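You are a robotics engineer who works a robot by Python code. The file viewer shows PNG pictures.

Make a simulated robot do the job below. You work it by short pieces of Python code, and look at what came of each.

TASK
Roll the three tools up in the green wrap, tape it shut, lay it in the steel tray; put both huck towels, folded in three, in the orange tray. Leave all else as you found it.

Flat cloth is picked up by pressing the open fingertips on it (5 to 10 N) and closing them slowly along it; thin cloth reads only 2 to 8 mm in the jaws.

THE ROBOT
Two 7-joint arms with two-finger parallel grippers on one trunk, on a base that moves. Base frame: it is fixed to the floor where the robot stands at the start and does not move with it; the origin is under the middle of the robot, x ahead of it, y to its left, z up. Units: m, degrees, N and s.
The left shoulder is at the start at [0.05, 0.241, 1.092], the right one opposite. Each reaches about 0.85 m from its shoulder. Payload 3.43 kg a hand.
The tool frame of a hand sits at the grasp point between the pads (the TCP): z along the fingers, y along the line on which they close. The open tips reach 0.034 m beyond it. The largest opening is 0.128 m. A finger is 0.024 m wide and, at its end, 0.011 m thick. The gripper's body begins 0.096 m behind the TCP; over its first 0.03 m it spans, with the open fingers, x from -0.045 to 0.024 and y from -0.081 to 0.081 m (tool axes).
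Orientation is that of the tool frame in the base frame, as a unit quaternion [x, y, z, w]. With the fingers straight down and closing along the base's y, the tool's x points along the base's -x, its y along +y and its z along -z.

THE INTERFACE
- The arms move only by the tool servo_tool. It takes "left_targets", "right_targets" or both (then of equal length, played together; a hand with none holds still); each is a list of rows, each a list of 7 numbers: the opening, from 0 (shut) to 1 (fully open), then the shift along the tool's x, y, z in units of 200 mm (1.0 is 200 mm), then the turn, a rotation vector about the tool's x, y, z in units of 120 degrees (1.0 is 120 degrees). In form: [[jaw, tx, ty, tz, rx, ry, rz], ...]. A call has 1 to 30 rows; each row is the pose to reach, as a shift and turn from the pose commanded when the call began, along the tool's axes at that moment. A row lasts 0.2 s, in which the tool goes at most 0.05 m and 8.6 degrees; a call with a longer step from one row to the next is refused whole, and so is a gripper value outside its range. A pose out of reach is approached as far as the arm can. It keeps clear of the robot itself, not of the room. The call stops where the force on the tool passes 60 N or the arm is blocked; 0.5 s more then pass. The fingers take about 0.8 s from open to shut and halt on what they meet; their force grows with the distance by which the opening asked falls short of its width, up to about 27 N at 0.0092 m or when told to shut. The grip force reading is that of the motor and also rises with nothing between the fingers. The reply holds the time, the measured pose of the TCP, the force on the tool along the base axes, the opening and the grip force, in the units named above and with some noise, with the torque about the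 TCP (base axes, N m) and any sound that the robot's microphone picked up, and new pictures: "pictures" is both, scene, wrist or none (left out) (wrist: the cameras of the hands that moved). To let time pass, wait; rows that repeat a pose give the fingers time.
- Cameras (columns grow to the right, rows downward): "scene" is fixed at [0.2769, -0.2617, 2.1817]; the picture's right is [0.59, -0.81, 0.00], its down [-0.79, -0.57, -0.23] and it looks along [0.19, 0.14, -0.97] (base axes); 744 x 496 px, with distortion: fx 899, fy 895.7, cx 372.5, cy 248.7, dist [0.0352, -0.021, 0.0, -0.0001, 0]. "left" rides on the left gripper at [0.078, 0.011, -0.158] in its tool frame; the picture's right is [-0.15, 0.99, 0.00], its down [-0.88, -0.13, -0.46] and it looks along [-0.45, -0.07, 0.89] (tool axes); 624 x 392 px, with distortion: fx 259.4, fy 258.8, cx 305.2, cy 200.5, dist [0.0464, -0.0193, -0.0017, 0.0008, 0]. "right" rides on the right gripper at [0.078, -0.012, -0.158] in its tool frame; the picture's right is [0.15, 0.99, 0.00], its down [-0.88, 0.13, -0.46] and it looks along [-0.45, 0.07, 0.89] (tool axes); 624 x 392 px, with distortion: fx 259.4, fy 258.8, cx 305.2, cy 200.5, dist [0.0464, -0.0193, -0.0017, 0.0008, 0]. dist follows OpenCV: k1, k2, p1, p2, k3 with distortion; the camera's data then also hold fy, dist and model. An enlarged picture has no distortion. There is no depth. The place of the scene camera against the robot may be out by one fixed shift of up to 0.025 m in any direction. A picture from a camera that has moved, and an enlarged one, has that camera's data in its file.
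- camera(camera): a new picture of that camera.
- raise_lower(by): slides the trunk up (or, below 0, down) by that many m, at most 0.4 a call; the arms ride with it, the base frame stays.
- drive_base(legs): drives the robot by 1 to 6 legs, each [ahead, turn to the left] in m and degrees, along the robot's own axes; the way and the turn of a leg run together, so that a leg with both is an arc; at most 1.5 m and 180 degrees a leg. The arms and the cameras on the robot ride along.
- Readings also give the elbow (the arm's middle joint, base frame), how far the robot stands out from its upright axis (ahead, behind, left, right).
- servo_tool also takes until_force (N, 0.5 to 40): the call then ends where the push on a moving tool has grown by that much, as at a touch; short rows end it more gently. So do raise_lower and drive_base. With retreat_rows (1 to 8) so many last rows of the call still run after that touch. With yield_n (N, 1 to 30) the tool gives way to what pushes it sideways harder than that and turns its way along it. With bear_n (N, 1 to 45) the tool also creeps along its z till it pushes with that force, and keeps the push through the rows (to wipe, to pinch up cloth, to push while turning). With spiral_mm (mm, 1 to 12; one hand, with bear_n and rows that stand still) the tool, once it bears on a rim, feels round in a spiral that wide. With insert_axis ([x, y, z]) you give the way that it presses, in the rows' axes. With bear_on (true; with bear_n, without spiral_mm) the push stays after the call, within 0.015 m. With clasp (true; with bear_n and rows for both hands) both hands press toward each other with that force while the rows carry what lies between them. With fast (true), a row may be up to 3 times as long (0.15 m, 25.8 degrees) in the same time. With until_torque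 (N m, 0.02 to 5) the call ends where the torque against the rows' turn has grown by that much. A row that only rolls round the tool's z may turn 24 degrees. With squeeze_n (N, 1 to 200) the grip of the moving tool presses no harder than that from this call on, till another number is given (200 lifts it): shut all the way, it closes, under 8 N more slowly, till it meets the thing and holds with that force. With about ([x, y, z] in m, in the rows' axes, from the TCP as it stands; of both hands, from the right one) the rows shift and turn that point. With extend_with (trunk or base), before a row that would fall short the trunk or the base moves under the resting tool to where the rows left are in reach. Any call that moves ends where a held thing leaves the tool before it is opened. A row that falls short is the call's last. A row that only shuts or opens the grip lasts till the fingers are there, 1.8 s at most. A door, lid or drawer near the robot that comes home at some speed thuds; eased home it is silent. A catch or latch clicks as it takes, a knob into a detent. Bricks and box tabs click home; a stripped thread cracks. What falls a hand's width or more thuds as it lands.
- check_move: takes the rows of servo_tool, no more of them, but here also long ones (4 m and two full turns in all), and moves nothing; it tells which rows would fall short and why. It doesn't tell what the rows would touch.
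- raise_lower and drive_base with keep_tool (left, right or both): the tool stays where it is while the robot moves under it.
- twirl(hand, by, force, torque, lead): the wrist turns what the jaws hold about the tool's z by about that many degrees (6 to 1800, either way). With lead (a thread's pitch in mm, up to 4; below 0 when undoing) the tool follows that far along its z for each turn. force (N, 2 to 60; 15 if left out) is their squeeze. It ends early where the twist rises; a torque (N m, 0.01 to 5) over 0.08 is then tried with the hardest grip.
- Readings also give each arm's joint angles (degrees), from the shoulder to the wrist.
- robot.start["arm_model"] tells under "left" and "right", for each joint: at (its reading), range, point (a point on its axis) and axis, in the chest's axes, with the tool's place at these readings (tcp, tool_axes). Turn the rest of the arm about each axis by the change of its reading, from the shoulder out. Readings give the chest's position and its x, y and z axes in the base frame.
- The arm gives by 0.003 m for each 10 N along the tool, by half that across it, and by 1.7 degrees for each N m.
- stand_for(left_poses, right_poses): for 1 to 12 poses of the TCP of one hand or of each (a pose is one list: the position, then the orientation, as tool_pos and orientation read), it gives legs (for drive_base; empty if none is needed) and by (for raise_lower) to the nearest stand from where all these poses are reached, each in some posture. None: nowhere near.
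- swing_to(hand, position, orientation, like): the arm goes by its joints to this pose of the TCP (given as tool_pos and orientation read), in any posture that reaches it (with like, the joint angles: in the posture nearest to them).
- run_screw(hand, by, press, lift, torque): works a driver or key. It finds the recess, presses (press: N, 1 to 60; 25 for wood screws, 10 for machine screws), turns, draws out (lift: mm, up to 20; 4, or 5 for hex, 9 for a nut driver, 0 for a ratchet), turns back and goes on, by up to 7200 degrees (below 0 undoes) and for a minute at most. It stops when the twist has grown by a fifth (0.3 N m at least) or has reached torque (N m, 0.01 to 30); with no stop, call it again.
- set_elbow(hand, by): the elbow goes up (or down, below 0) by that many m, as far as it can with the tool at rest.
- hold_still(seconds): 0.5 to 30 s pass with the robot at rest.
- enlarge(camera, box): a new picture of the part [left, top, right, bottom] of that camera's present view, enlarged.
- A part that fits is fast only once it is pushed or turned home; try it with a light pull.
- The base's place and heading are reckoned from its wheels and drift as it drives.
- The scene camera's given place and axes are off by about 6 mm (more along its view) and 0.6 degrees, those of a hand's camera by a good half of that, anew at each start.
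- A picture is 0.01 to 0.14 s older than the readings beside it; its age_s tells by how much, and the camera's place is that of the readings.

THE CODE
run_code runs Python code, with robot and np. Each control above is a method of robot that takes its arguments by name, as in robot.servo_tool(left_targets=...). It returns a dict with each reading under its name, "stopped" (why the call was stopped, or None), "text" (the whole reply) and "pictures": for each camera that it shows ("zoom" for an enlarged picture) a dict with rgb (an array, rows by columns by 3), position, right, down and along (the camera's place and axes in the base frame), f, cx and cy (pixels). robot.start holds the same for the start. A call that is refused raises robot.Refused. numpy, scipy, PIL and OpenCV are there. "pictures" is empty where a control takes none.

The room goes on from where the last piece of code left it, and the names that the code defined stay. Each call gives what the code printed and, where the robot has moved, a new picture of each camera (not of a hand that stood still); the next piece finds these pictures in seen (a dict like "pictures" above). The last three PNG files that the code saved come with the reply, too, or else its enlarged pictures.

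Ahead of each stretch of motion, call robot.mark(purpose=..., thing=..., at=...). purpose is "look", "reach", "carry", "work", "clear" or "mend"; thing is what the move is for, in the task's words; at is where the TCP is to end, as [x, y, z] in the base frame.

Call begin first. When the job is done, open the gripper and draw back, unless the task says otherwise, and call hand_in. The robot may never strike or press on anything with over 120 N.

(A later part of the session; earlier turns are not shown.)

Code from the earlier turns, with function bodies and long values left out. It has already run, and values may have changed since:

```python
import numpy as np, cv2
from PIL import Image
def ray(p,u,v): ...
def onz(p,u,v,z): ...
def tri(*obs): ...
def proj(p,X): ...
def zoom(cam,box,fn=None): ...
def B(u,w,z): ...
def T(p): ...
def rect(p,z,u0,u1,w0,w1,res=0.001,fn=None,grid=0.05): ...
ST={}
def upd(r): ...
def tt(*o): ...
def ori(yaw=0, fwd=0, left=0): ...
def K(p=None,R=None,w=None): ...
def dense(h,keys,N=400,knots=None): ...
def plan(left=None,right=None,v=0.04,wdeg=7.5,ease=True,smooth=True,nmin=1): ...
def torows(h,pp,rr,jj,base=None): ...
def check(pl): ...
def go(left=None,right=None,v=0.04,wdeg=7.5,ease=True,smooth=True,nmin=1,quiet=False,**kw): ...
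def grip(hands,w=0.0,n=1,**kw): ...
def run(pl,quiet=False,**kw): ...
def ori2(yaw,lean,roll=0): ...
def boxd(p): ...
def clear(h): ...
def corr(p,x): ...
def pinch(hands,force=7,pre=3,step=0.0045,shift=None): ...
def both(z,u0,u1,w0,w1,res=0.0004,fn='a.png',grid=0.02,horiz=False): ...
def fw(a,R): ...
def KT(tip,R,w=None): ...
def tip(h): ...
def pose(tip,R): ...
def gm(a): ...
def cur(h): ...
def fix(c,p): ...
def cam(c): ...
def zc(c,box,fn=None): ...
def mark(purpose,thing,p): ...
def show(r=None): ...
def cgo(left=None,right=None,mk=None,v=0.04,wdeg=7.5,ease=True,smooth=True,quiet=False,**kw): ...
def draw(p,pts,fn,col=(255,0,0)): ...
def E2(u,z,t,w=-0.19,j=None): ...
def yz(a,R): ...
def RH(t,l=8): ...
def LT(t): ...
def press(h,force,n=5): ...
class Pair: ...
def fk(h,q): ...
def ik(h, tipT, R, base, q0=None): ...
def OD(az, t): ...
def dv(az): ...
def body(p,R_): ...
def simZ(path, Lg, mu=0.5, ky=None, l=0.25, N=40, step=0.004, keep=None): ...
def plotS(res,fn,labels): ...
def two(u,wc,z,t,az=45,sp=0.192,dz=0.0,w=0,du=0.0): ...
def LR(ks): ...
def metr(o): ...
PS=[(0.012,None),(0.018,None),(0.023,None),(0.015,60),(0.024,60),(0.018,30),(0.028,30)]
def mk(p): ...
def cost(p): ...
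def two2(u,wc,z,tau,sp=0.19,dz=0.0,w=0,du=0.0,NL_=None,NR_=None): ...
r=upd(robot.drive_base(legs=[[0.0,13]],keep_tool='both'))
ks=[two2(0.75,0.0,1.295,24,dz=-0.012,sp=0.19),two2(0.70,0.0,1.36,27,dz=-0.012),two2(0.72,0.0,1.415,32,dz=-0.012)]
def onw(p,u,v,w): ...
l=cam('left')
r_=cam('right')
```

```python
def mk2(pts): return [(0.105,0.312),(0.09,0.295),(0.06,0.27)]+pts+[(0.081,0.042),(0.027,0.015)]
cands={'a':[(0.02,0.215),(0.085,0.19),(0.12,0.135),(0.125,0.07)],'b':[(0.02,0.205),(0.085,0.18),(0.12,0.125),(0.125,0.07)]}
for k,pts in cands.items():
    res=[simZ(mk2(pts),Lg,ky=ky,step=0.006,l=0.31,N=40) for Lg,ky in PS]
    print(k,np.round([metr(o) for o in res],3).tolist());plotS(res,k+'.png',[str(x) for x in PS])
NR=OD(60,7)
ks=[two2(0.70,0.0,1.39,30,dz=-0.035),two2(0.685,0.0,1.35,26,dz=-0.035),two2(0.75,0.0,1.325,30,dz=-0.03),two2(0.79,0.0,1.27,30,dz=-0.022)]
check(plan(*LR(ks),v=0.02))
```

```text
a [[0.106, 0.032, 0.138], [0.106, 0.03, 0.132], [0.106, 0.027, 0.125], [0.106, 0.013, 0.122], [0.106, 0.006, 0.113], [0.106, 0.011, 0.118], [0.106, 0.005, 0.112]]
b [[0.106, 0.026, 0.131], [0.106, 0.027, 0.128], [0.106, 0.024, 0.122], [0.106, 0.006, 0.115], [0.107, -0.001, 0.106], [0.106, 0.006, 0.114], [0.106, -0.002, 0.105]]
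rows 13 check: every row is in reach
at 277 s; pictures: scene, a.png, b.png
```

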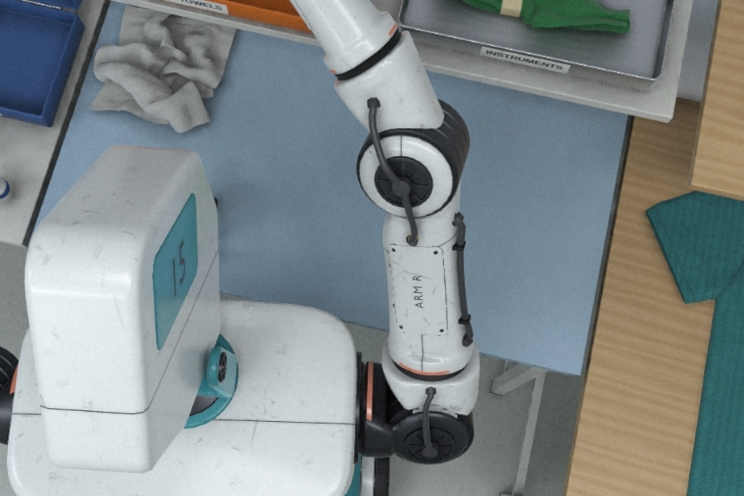

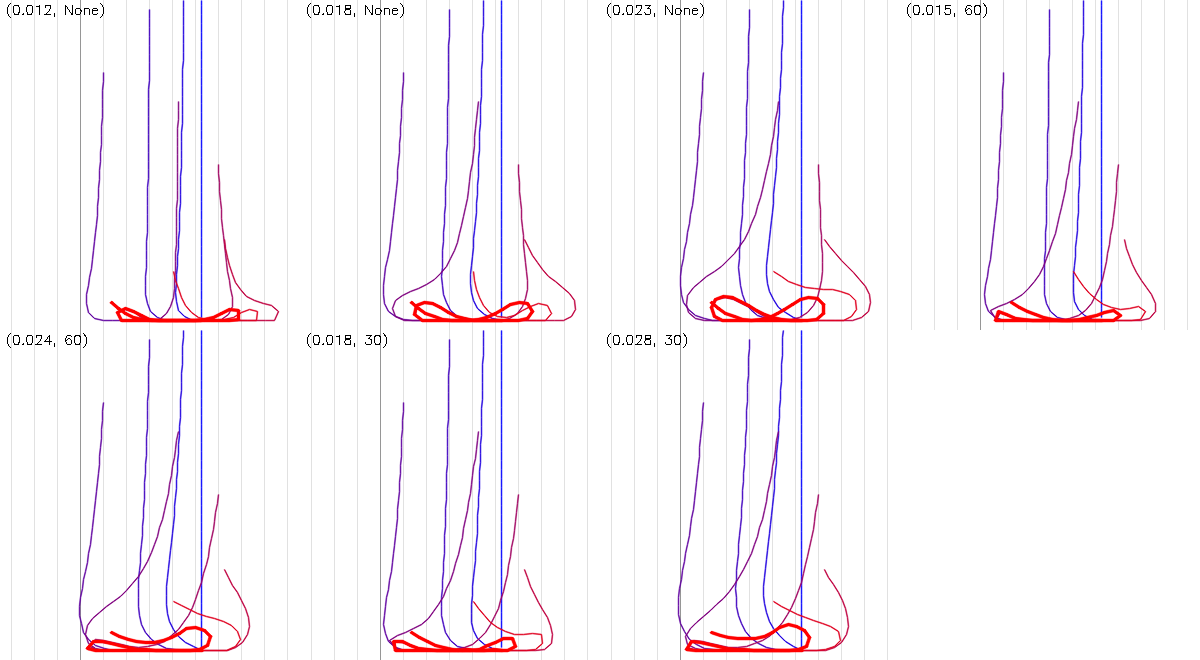

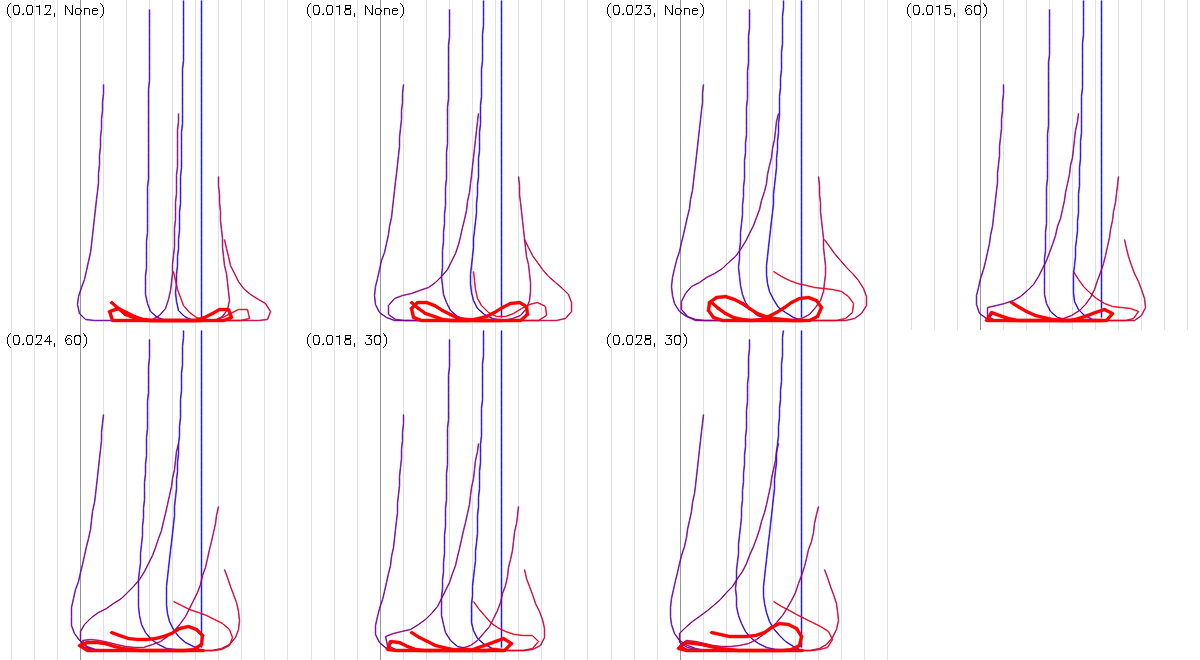

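```python
ks=[two2(0.70,0.0,1.392,30,dz=-0.038,sp=0.186),two2(0.683,0.0,1.35,25,dz=-0.036,sp=0.187)]
cgo(*LR(ks),mk=('work','purple huck towel'),v=0.014,wdeg=4)
zl=zc('left',[200,0,520,230],'a.png');zr=zc('right',[100,0,420,230],'b.png')
both(1.15,0.60,0.86,-0.24,0.26,0.0006,'c.png',0.02)
```

```text
left tip=[0.6837 0.0934 1.3329] x=[ 0.35 -0.76  0.55] z=[ 0.59 -0.27 -0.76] w=0.0022 ff=27.2 F=[ 0.5 -2.9  3. ] J=[114.4, 32.3, -67.0, 68.7, -85.3, 90.0, -27.3] elbow=[0.33 0.27 1.34]
right tip=[ 0.6836 -0.0921  1.3684] x=[0.4  0.86 0.33] z=[ 0.48  0.11 -0.87] w=0.0018 ff=26.7 F=[-2.6  6.7 -0.7] J=[138.5, 1.0, -100.4, 43.8, -69.5, 96.8, -6.7] elbow=[ 0.42 -0.34  1.45]
t=278.4 stopped=None chest=[ 0.1212 -0.174   1.2218]
at 279 s; pictures: scene, right, left, a.png, b.png, c.png
```

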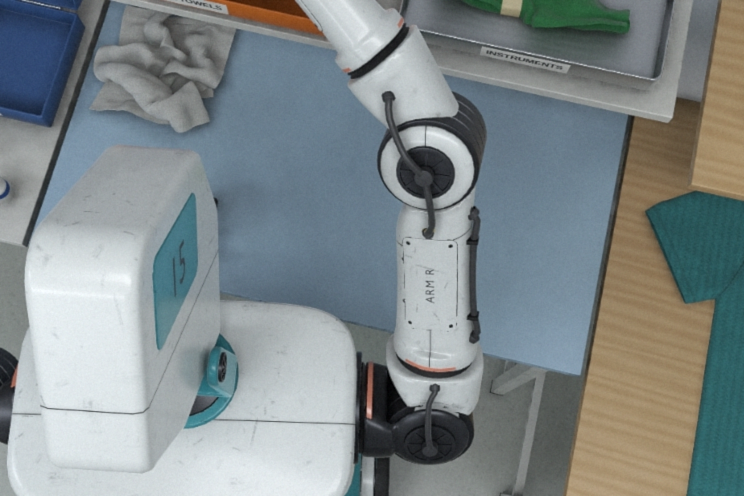

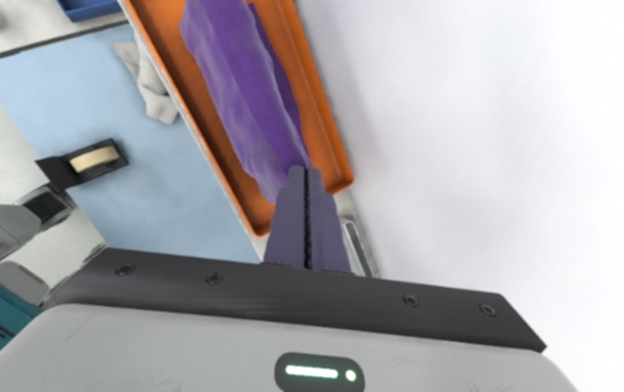

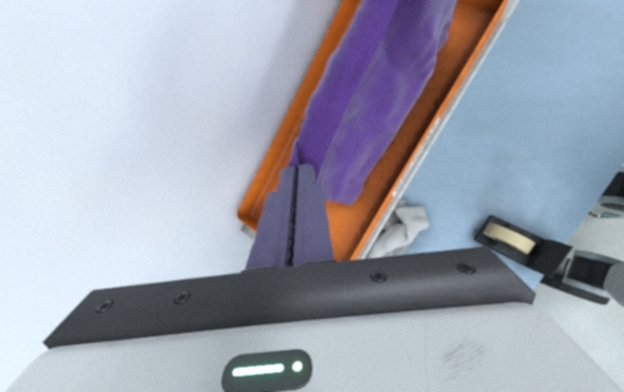

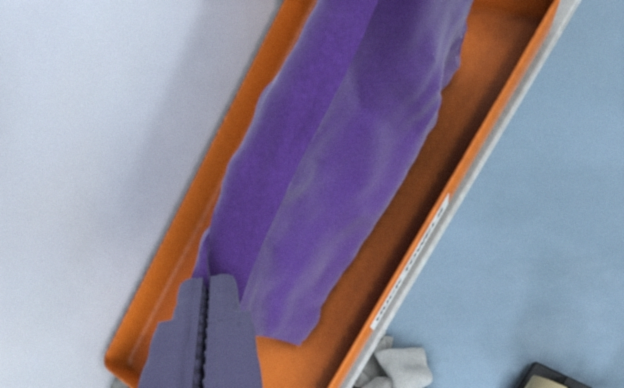

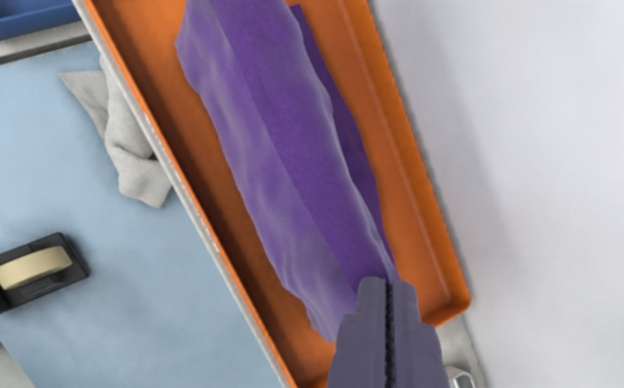

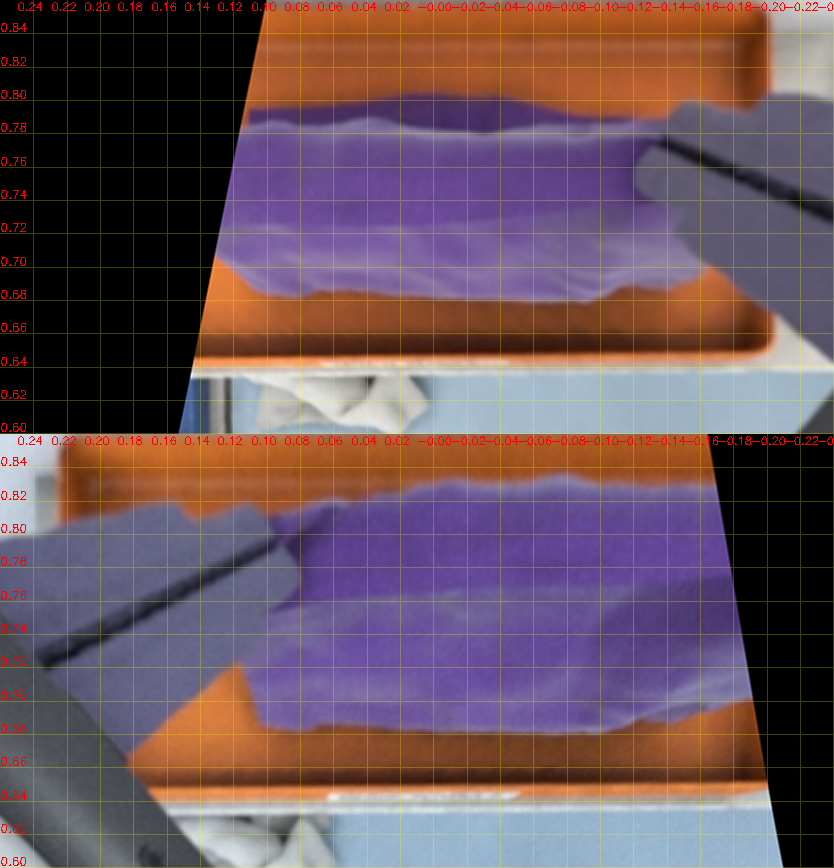

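```python
ks=[two2(0.715,-0.004,1.343,26,dz=-0.034,sp=0.186),two2(0.76,-0.008,1.318,28,dz=-0.032,sp=0.186),two2(0.792,-0.01,1.255,28,dz=-0.026,sp=0.187)]
cgo(*LR(ks),mk=('work','purple huck towel'),v=0.018,wdeg=4)
zl=zc('left',[250,0,540,230],'a.png');zr=zc('right',[90,0,380,230],'b.png')
both(1.155,0.60,0.86,-0.24,0.26,0.0006,'c.png',0.02)
```

```text
left tip=[0.7908 0.0831 1.2418] x=[ 0.33 -0.76  0.56] z=[ 0.61 -0.28 -0.74] w=0.0022 ff=26.9 F=[-0.4 -3.7  0.4] J=[104.5, 22.7, -70.5, 53.8, -91.0, 75.7, -37.5] elbow=[0.37 0.23 1.3 ]
right tip=[ 0.791  -0.1041  1.2674] x=[0.38 0.86 0.34] z=[ 0.52  0.11 -0.85] w=0.0018 ff=27.4 F=[-2.7  7.4 -1. ] J=[126.5, 3.9, -107.5, 44.5, -74.7, 81.6, -11.0] elbow=[ 0.47 -0.35  1.4 ]
t=281.6 stopped=None chest=[ 0.1213 -0.174   1.2214]
at 282 s; pictures: scene, right, left, a.png, b.png, c.png
```

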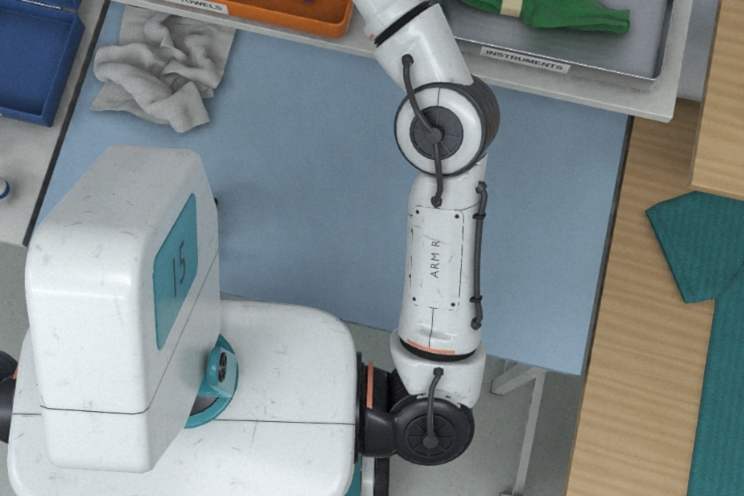

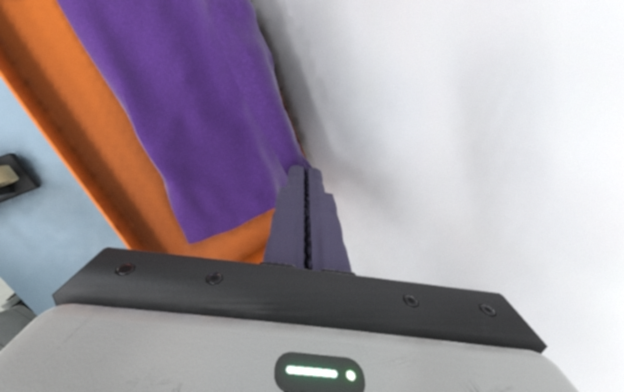

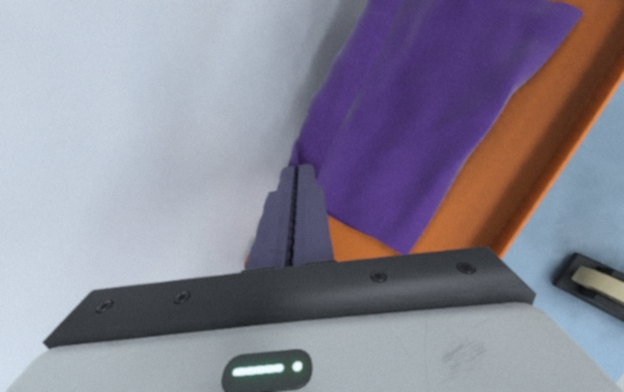

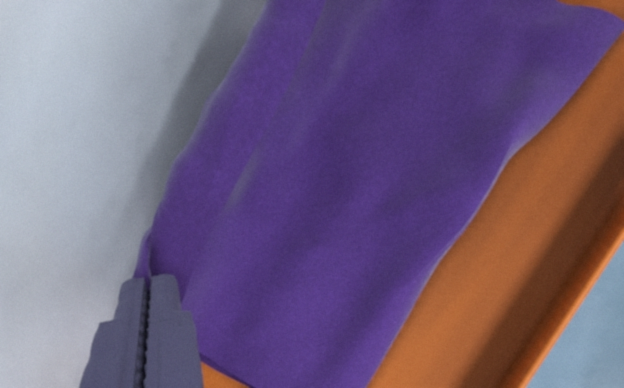

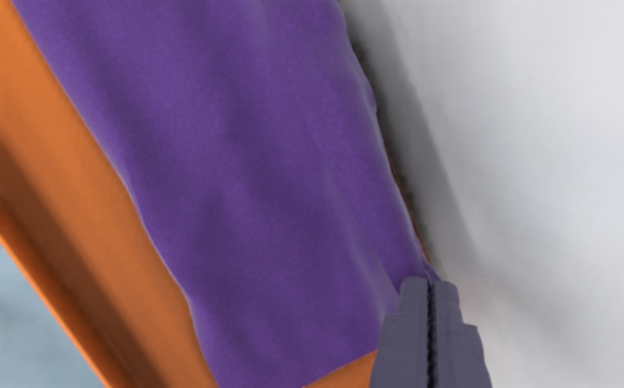

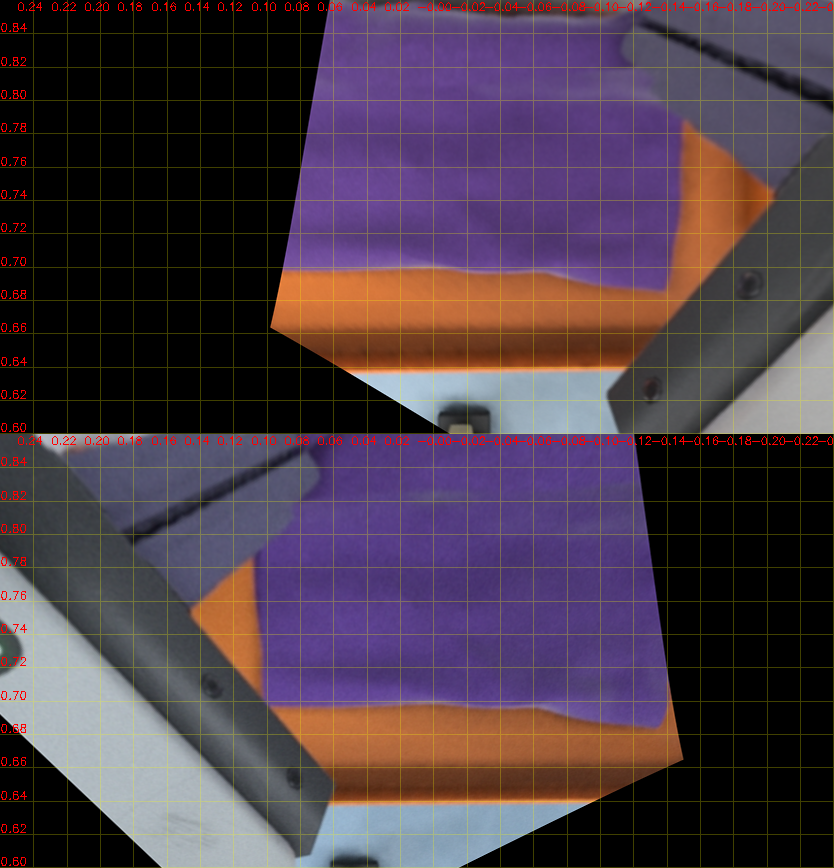

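```python
ks=[two2(0.785,-0.012,1.218,25,dz=-0.02,sp=0.187),two2(0.757,-0.014,1.192,17,dz=-0.012,sp=0.188,du=0.004),two2(0.728,-0.016,1.174,8,dz=-0.003,sp=0.189,du=0.008)]
cgo(*LR(ks),mk=('work','purple huck towel'),v=0.014,wdeg=4)
zl=zc('left',[200,0,500,230],'a.png');zr=zc('right',[120,0,420,230],'b.png')
both(1.158,0.60,0.86,-0.24,0.26,0.0006,'c.png',0.02)
```

```text
left tip=[0.7319 0.0789 1.1713] x=[ 0.5  -0.76  0.41] z=[ 0.33 -0.28 -0.9 ] w=0.0022 ff=27.0 F=[-0.8 -3.3  0.1] J=[102.9, 20.7, -73.0, 50.7, -85.4, 90.3, -34.5] elbow=[0.38 0.22 1.29]
right tip=[ 0.7243 -0.1103  1.1761] x=[0.48 0.86 0.19] z=[ 0.2   0.1  -0.97] w=0.0018 ff=26.9 F=[-1.1  6.6 -0.2] J=[120.1, 7.9, -104.9, 51.0, -66.3, 89.5, -6.6] elbow=[ 0.49 -0.37  1.37]
t=284.2 stopped=None chest=[ 0.1213 -0.174   1.2213]
at 284 s; pictures: scene, right, left, a.png, b.png, c.png
```

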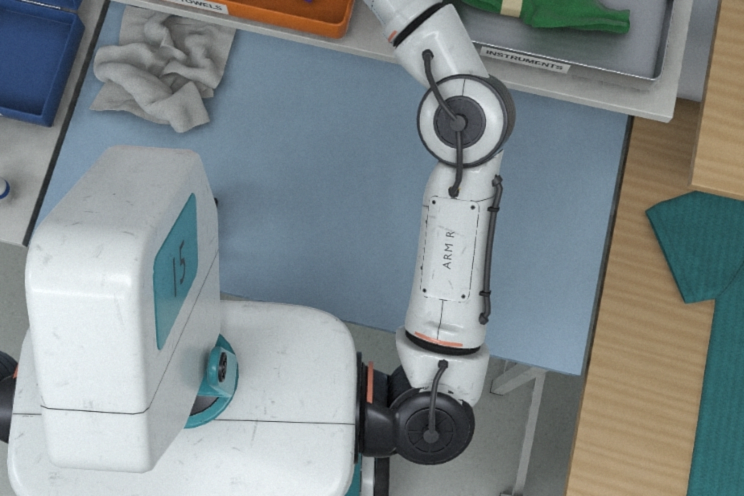

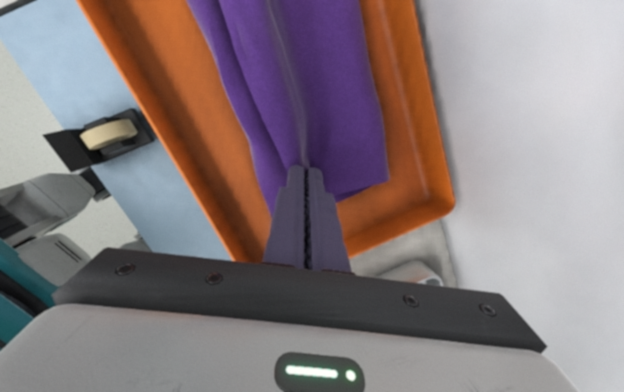

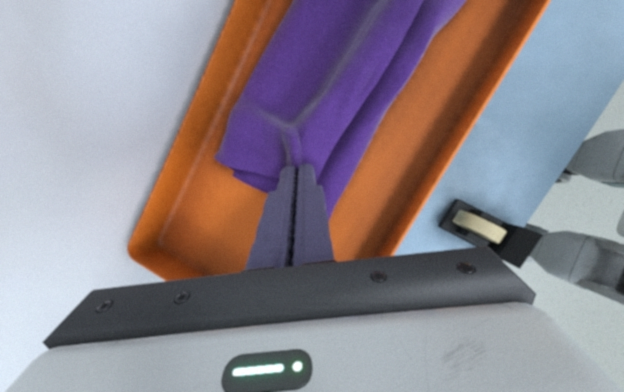

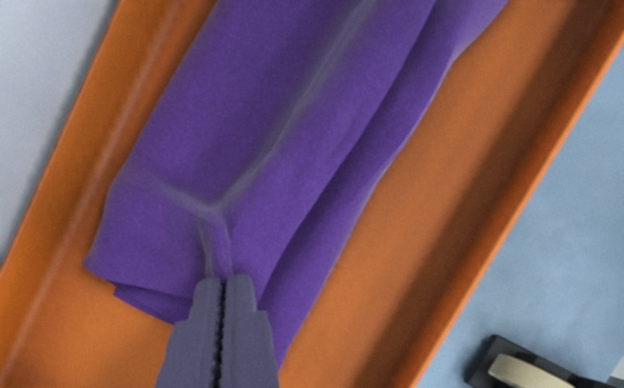

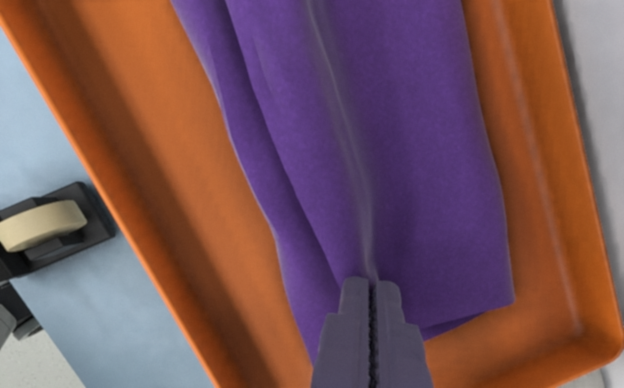

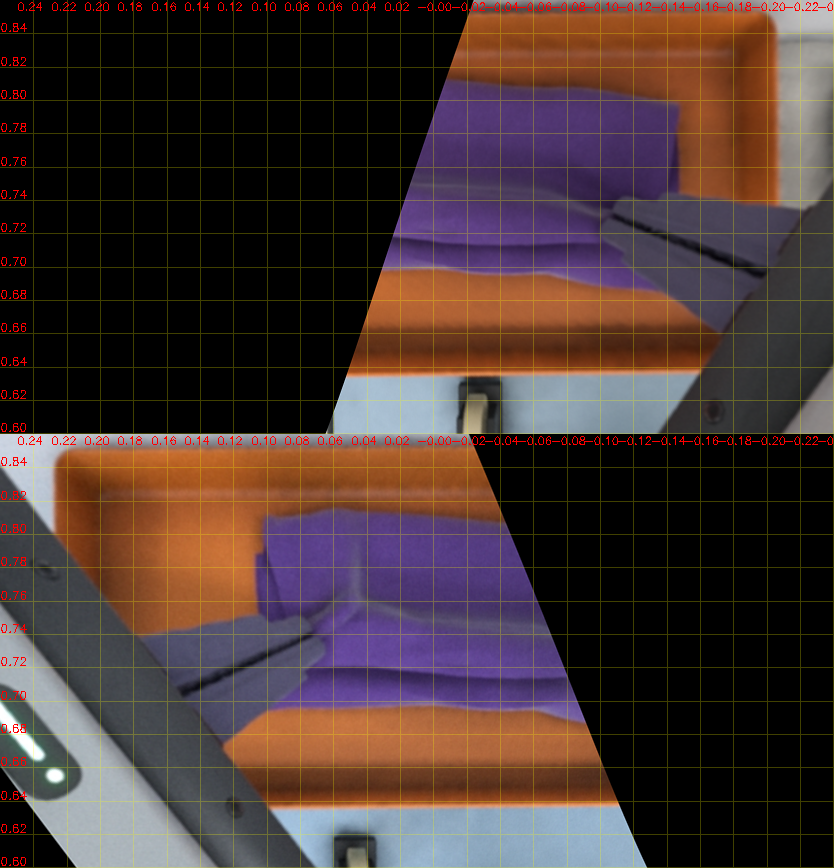

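```python
ks=[two2(0.718,-0.017,1.166,4,dz=0,sp=0.189,du=0.008),two2(0.714,-0.017,1.159,2,dz=0,sp=0.187,du=0.008)]
cgo(*LR(ks),mk=('work','purple huck towel'),v=0.006,wdeg=3)
ks=[two2(0.714,-0.017,1.159,2,dz=0,sp=0.192,du=0.008,w=0.02),two2(0.714,-0.017,1.160,2,dz=0,sp=0.196,du=0.008,w=0.032)]
mark('clear','purple huck towel',(0.70,-0.12,1.26))
run(plan(*LR(ks),v=0.002,nmin=4),quiet=True)
ks=[two2(0.712,-0.017,1.185,5,sp=0.20,du=0.008,w=0.036),two2(0.68,0.0,1.235,16,sp=0.21,w=0.04)]
cgo(*LR(ks),v=0.025)
both(1.155,0.60,0.86,-0.24,0.26,0.0006,'c.png',0.02)
```

```text
left tip=[0.7182 0.0777 1.1596] x=[ 0.54 -0.76  0.36] z=[ 0.23 -0.28 -0.93] w=0.0022 ff=27.3 F=[ 1.1 -3.9  0.6] J=[103.0, 18.0, -73.6, 45.4, -83.7, 95.2, -35.3] elbow=[0.39 0.21 1.3 ]
right tip=[ 0.7112 -0.1111  1.1592] x=[0.49 0.86 0.14] z=[ 0.1   0.11 -0.99] w=0.0018 ff=27.1 F=[-0.1  5.6  0.3] J=[117.6, 7.2, -104.0, 47.9, -63.5, 92.7, -8.1] elbow=[ 0.5  -0.36  1.36]
t=285.3 stopped=None chest=[ 0.1214 -0.1739  1.2214]
left tip=[0.6794 0.1056 1.2353] x=[ 0.43 -0.76  0.48] z=[ 0.45 -0.28 -0.85] w=0.0392 ff=0.0 F=[0.8 1.1 0.9] J=[105.9, 34.9, -68.7, 71.9, -84.1, 90.8, -27.6] elbow=[0.33 0.28 1.3 ]
right tip=[ 0.6804 -0.105   1.2363] x=[0.44 0.86 0.25] z=[ 0.33  0.11 -0.94] w=0.0400 ff=0.0 F=[-0.8  3.8 -1.5] J=[129.5, 12.2, -102.4, 66.7, -68.4, 88.6, 4.1] elbow=[ 0.47 -0.39  1.41]
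t=288.1 stopped=None chest=[ 0.1213 -0.174   1.2213]
at 288 s; pictures: scene, right, left, c.png
```

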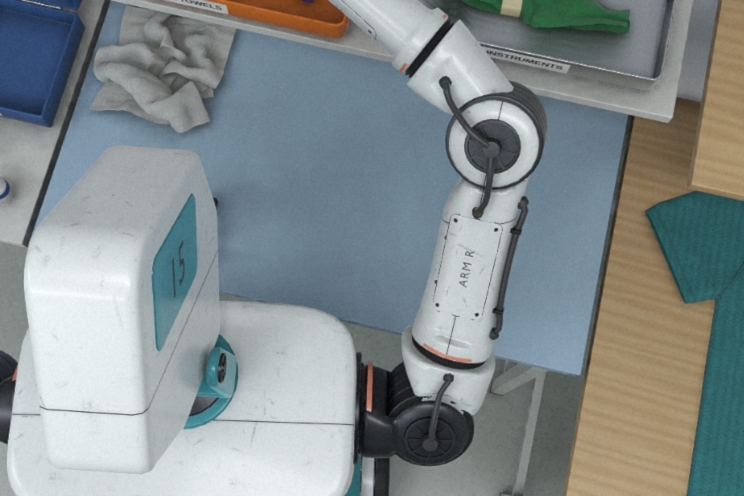

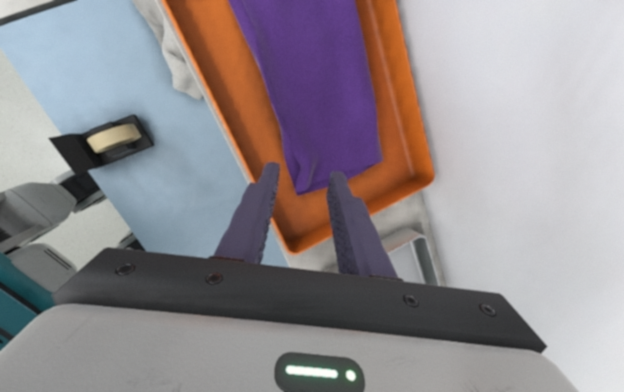

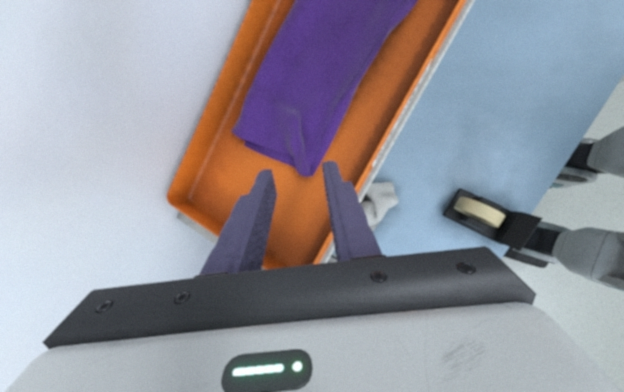

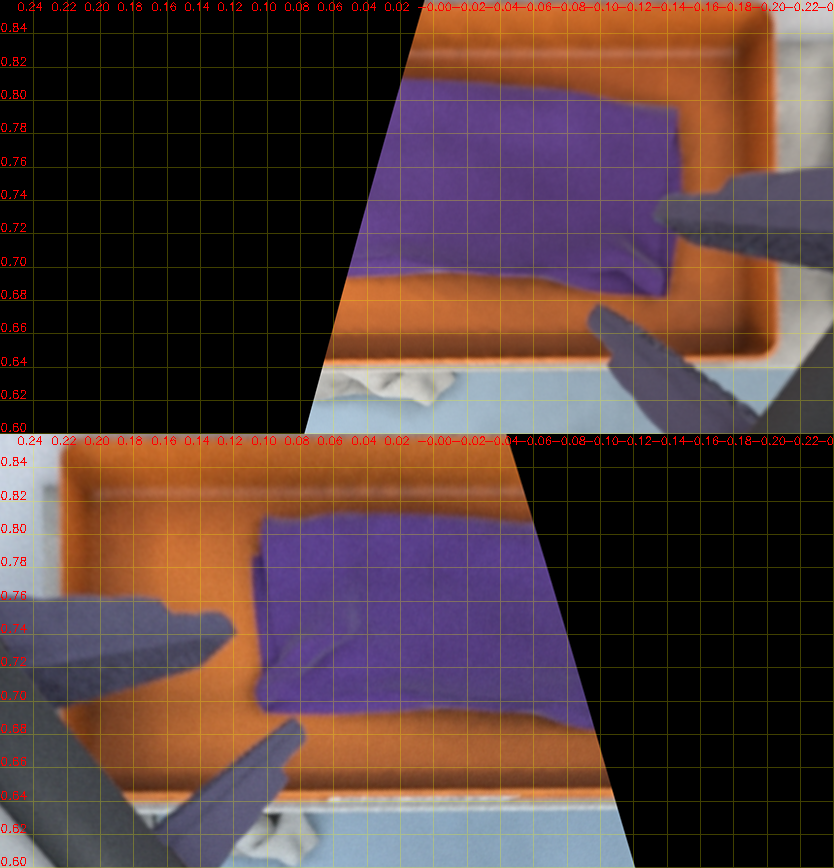

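```python
zl=zc('left',[215,0,440,190],'c.png')
z=zc('scene',[75,0,265,140],'a.png');zw=z
rect(z,0.785,0.55,0.87,0.0,0.30,0.0004,'b.png',0.02)
```

```text
at 288 s; pictures: c.png, a.png, b.png
```

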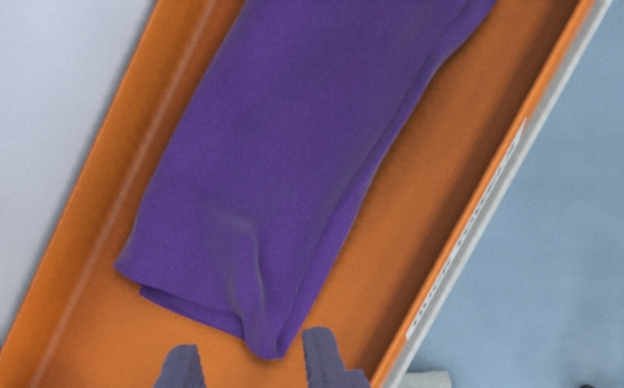

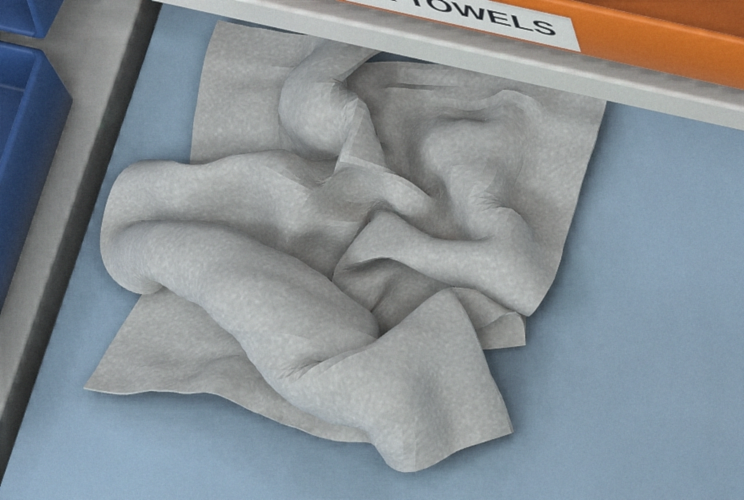

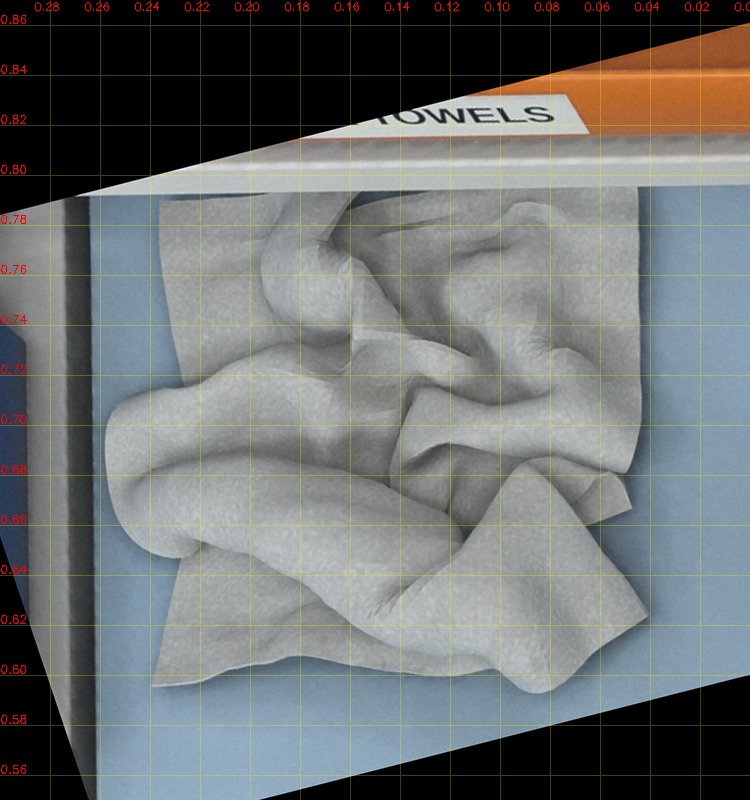

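```python
cL=np.array([0.592,0.235,0.787]);cR=np.array([0.618,0.037,0.787])
RL=OD(-48,18);RR=OD(70,20)
pL=cL+0.040*dv(-46);pR=cR+0.040*dv(80)
L=[KT((0.585,0.15,1.225),fw(12,OD(-52,20)),0.032),KT((0.54,0.19,1.08),OD(-48,26),0.032),KT((0.555,0.205,0.91),OD(-48,24),0.032),KT(pL+[-0.008,0.002,0.04],RL,0.032)]
R=[KT((0.585,-0.05,1.225),fw(14,OD(62,14)),0.04),KT((0.535,0.02,1.08),fw(8,OD(66,22)),0.04),KT((0.55,0.06,0.91),fw(6,OD(68,22)),0.04),KT(pR+[-0.015,-0.004,0.04],fw(3,RR),0.04)]
pl=plan(L+[KT(pL+[0,0,-0.005],RL,0.032)],R+[KT(pR+[0,0,-0.005],RR,0.04)]);c=check(pl)
for h in pl:
    print(h,np.round([min(boxd(q) for q in body(p,R_)) for p,R_ in zip(pl[h][0],pl[h][1])],3))
    print('  wrist',np.round([boxd(p+R_.apply([0,0,-0.236])) for p,R_ in zip(pl[h][0],pl[h][1])],3))
```

```text
rows 17 check: every row is in reach
left [0.045 0.043 0.054 0.061 0.07  0.081 0.07  0.055 0.054 0.052 0.048 0.042
 0.032 0.051 0.083 0.096 0.107]
  wrist [0.29  0.302 0.311 0.308 0.289 0.262 0.233 0.208 0.188 0.171 0.159 0.153
 0.134 0.1   0.084 0.096 0.107]
right [0.046 0.044 0.054 0.062 0.073 0.085 0.073 0.052 0.047 0.043 0.045 0.056
 0.05  0.05  0.078 0.085 0.094]
  wrist [0.305 0.31  0.314 0.309 0.289 0.262 0.233 0.208 0.186 0.167 0.154 0.146
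 0.127 0.095 0.078 0.085 0.094]
at 288 s; pictures: scene
```

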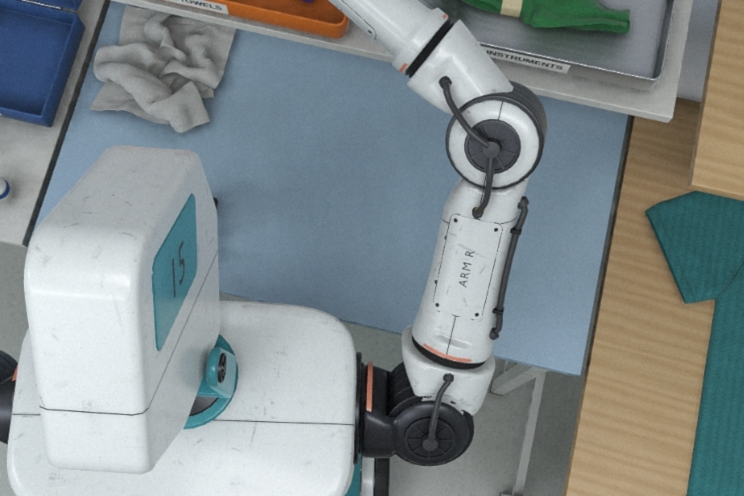

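```python
cgo(L,R,mk=('reach','white huck towel'))
clear('left');clear('right')
zl=zc('left',[190,0,450,230],'a.png');zr=zc('right',[170,0,430,230],'b.png')
both(0.785,0.57,0.72,0.01,0.27,0.0003,'c.png',0.02)
```

```text
left tip=[0.6115 0.2074 0.8271] x=[ 0.64 -0.71  0.31] z=[ 0.21 -0.23 -0.95] w=0.0331 ff=0.1 F=[-1.   1.9  1.7] J=[69.1, 49.0, -82.3, 77.0, -91.1, 64.0, -35.2] elbow=[0.27 0.33 1.14]
right tip=[0.6089 0.0728 0.8267] x=[0.3  0.88 0.36] z=[ 0.16  0.32 -0.93] w=0.0400 ff=0.1 F=[-1.9  3.6  0.8] J=[89.1, -7.4, -119.0, 63.8, -85.8, 43.8, 15.2] elbow=[ 0.51 -0.28  1.21]
t=291.8 stopped=None chest=[ 0.121 -0.174  1.221]
left wrist [0.5557 0.2691 1.0839] forearm axis to shelf 0.084 camera to shelf 0.089
right wrist [ 0.5656 -0.0148  1.0784] forearm axis to shelf 0.077 camera to shelf 0.093
at 292 s; pictures: scene, right, left, a.png, b.png, c.png
```

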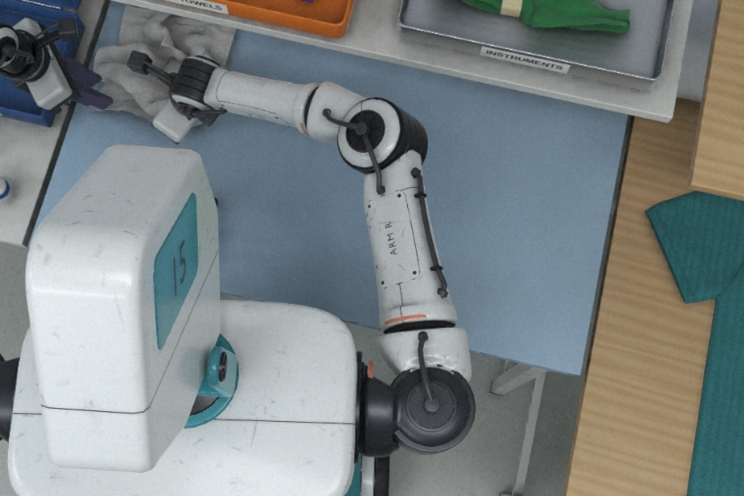

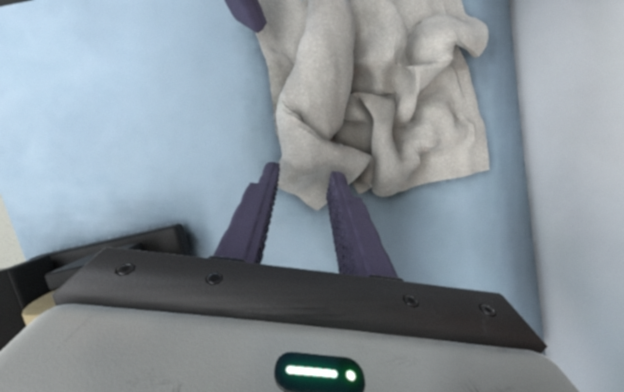

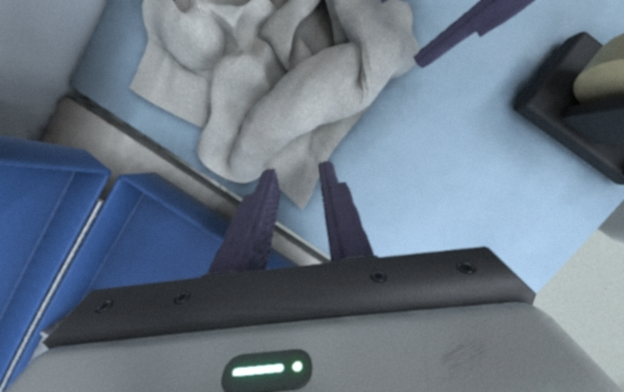

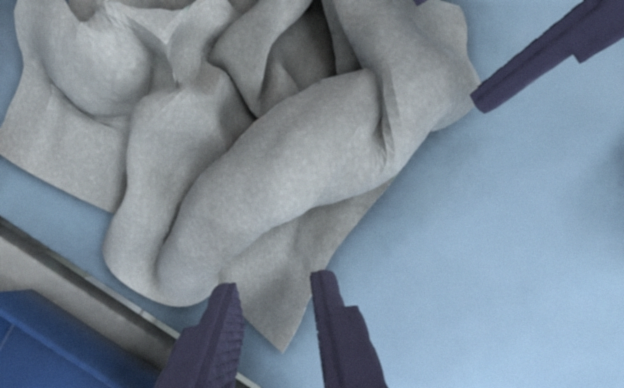

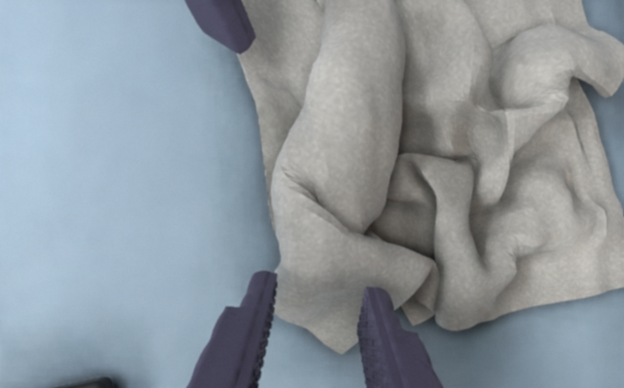

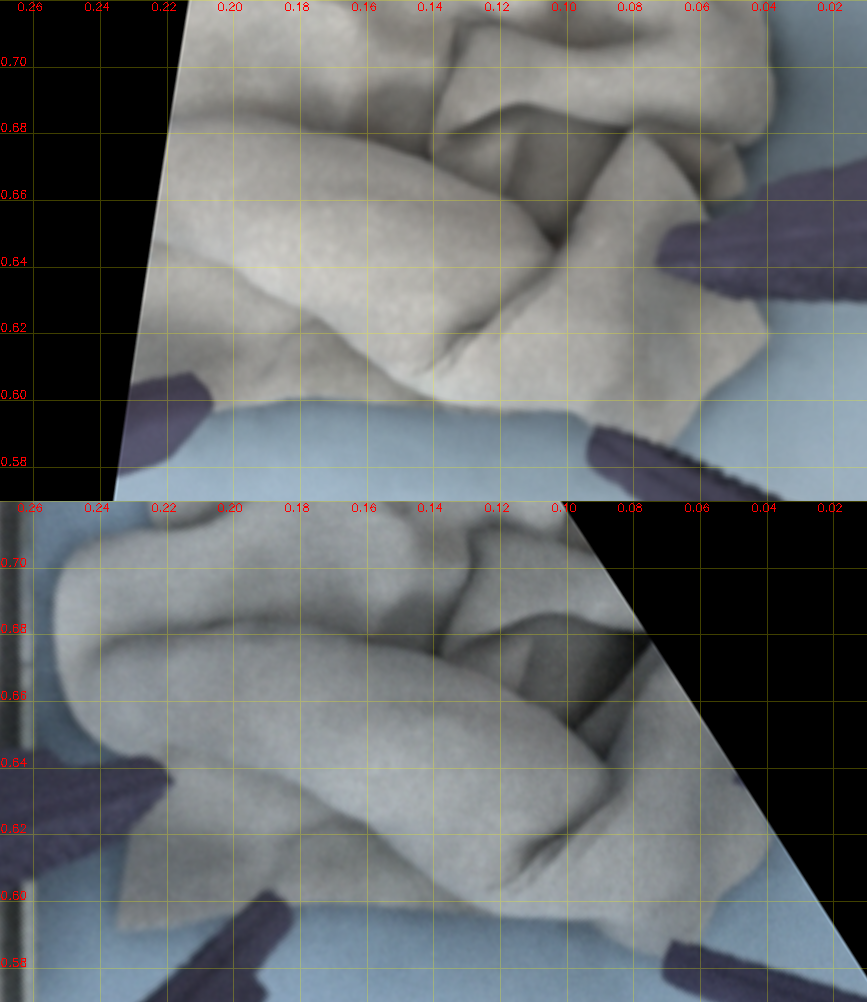

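```python
RL=OD(-48,13);RR=OD(76,17)
pL=np.array([0.591,0.2345,0.786])+0.042*dv(-48);pR=np.array([0.626,0.068,0.787])
cgo([KT(pL+[-0.004,0.001,0.014],RL,0.034),KT(pL,RL,0.034)],[KT(pR+[-0.001,-0.002,0.022],RR,0.034),KT(pR,RR,0.034)],mk=('reach','white huck towel'),v=0.012,wdeg=4)
clear('left');clear('right')
zc('left',[220,110,400,230],'a.png');zc('right',[220,110,400,230],'b.png')
```

```text
left tip=[0.6193 0.2036 0.7857] x=[ 0.66 -0.72  0.22] z=[ 0.15 -0.17 -0.97] w=0.0331 ff=0.0 F=[-0.7  1.   2.2] J=[67.8, 41.8, -84.8, 68.6, -94.2, 64.4, -35.0] elbow=[0.3  0.31 1.13]
right tip=[0.6256 0.0677 0.7872] x=[0.23 0.93 0.29] z=[ 0.07  0.28 -0.96] w=0.0338 ff=0.0 F=[-1.6  1.4  0.6] J=[79.9, -11.3, -114.9, 45.2, -78.3, 49.9, -8.2] elbow=[ 0.49 -0.26  1.16]
t=293.3 stopped=None chest=[ 0.1213 -0.1741  1.221 ]
left wrist [0.5796 0.2489 1.0489] forearm axis to shelf 0.089 camera to shelf 0.132
right wrist [ 0.6057 -0.0089  1.0453] forearm axis to shelf 0.071 camera to shelf 0.128
at 293 s; pictures: scene, right, left, a.png, b.png
```

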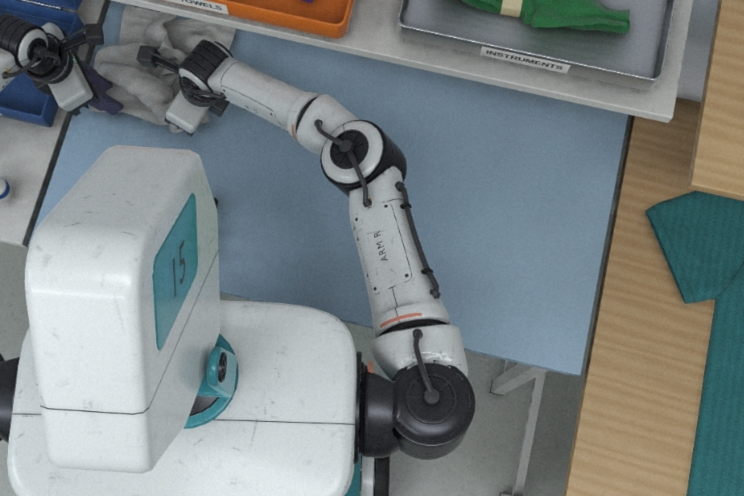

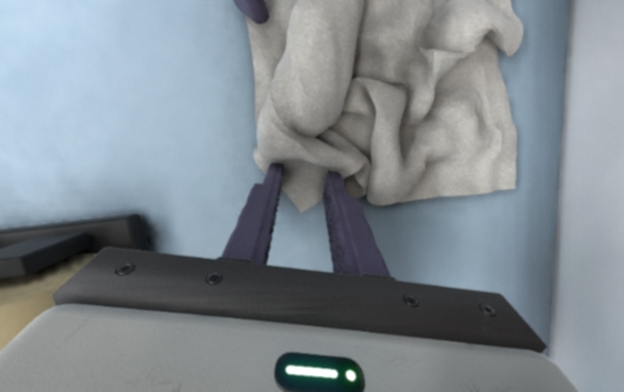

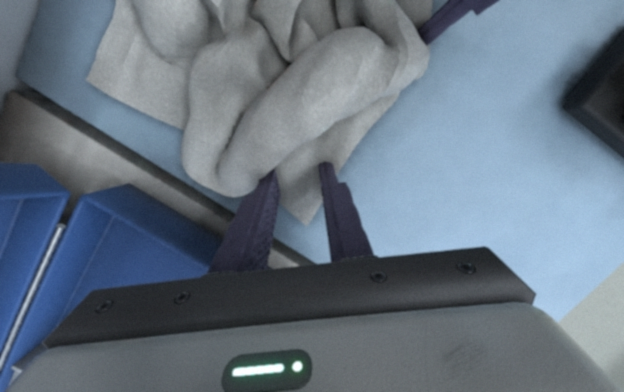

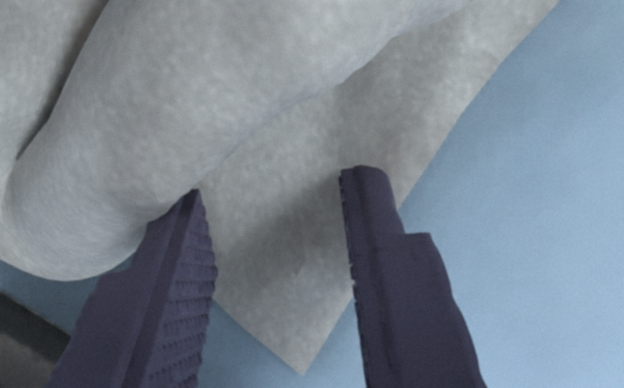

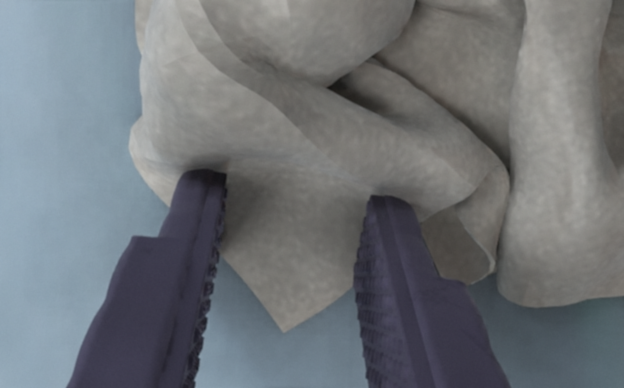

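```python
def foot(h,box,u0,u1,w0,w1,res=0.00015):
    im=rect(zc(h,box),0.783,u0,u1,w0,w1,res,None,0.01);p,R_=cur(h);o=ST[h+'_gripper_width']/2
    for s_ in(1,-1):
        q=p+R_.apply([[-0.012,s_*o,0.034],[0.012,s_*o,0.034],[0.012,s_*(o+0.011),0.034],[-0.012,s_*(o+0.011),0.034]])
        cv2.polylines(im,[np.stack([(w1-q[:,1])/res,(u1-q[:,0])/res],1).astype(np.int32)],True,(255,0,0),1)
    return im
Image.fromarray(np.hstack([foot('left',[220,110,400,240],0.58,0.67,0.16,0.25),foot('right',[220,110,400,240],0.58,0.67,0.02,0.11)])).save('a.png')
```

```text
at 293 s; pictures: a.png
```

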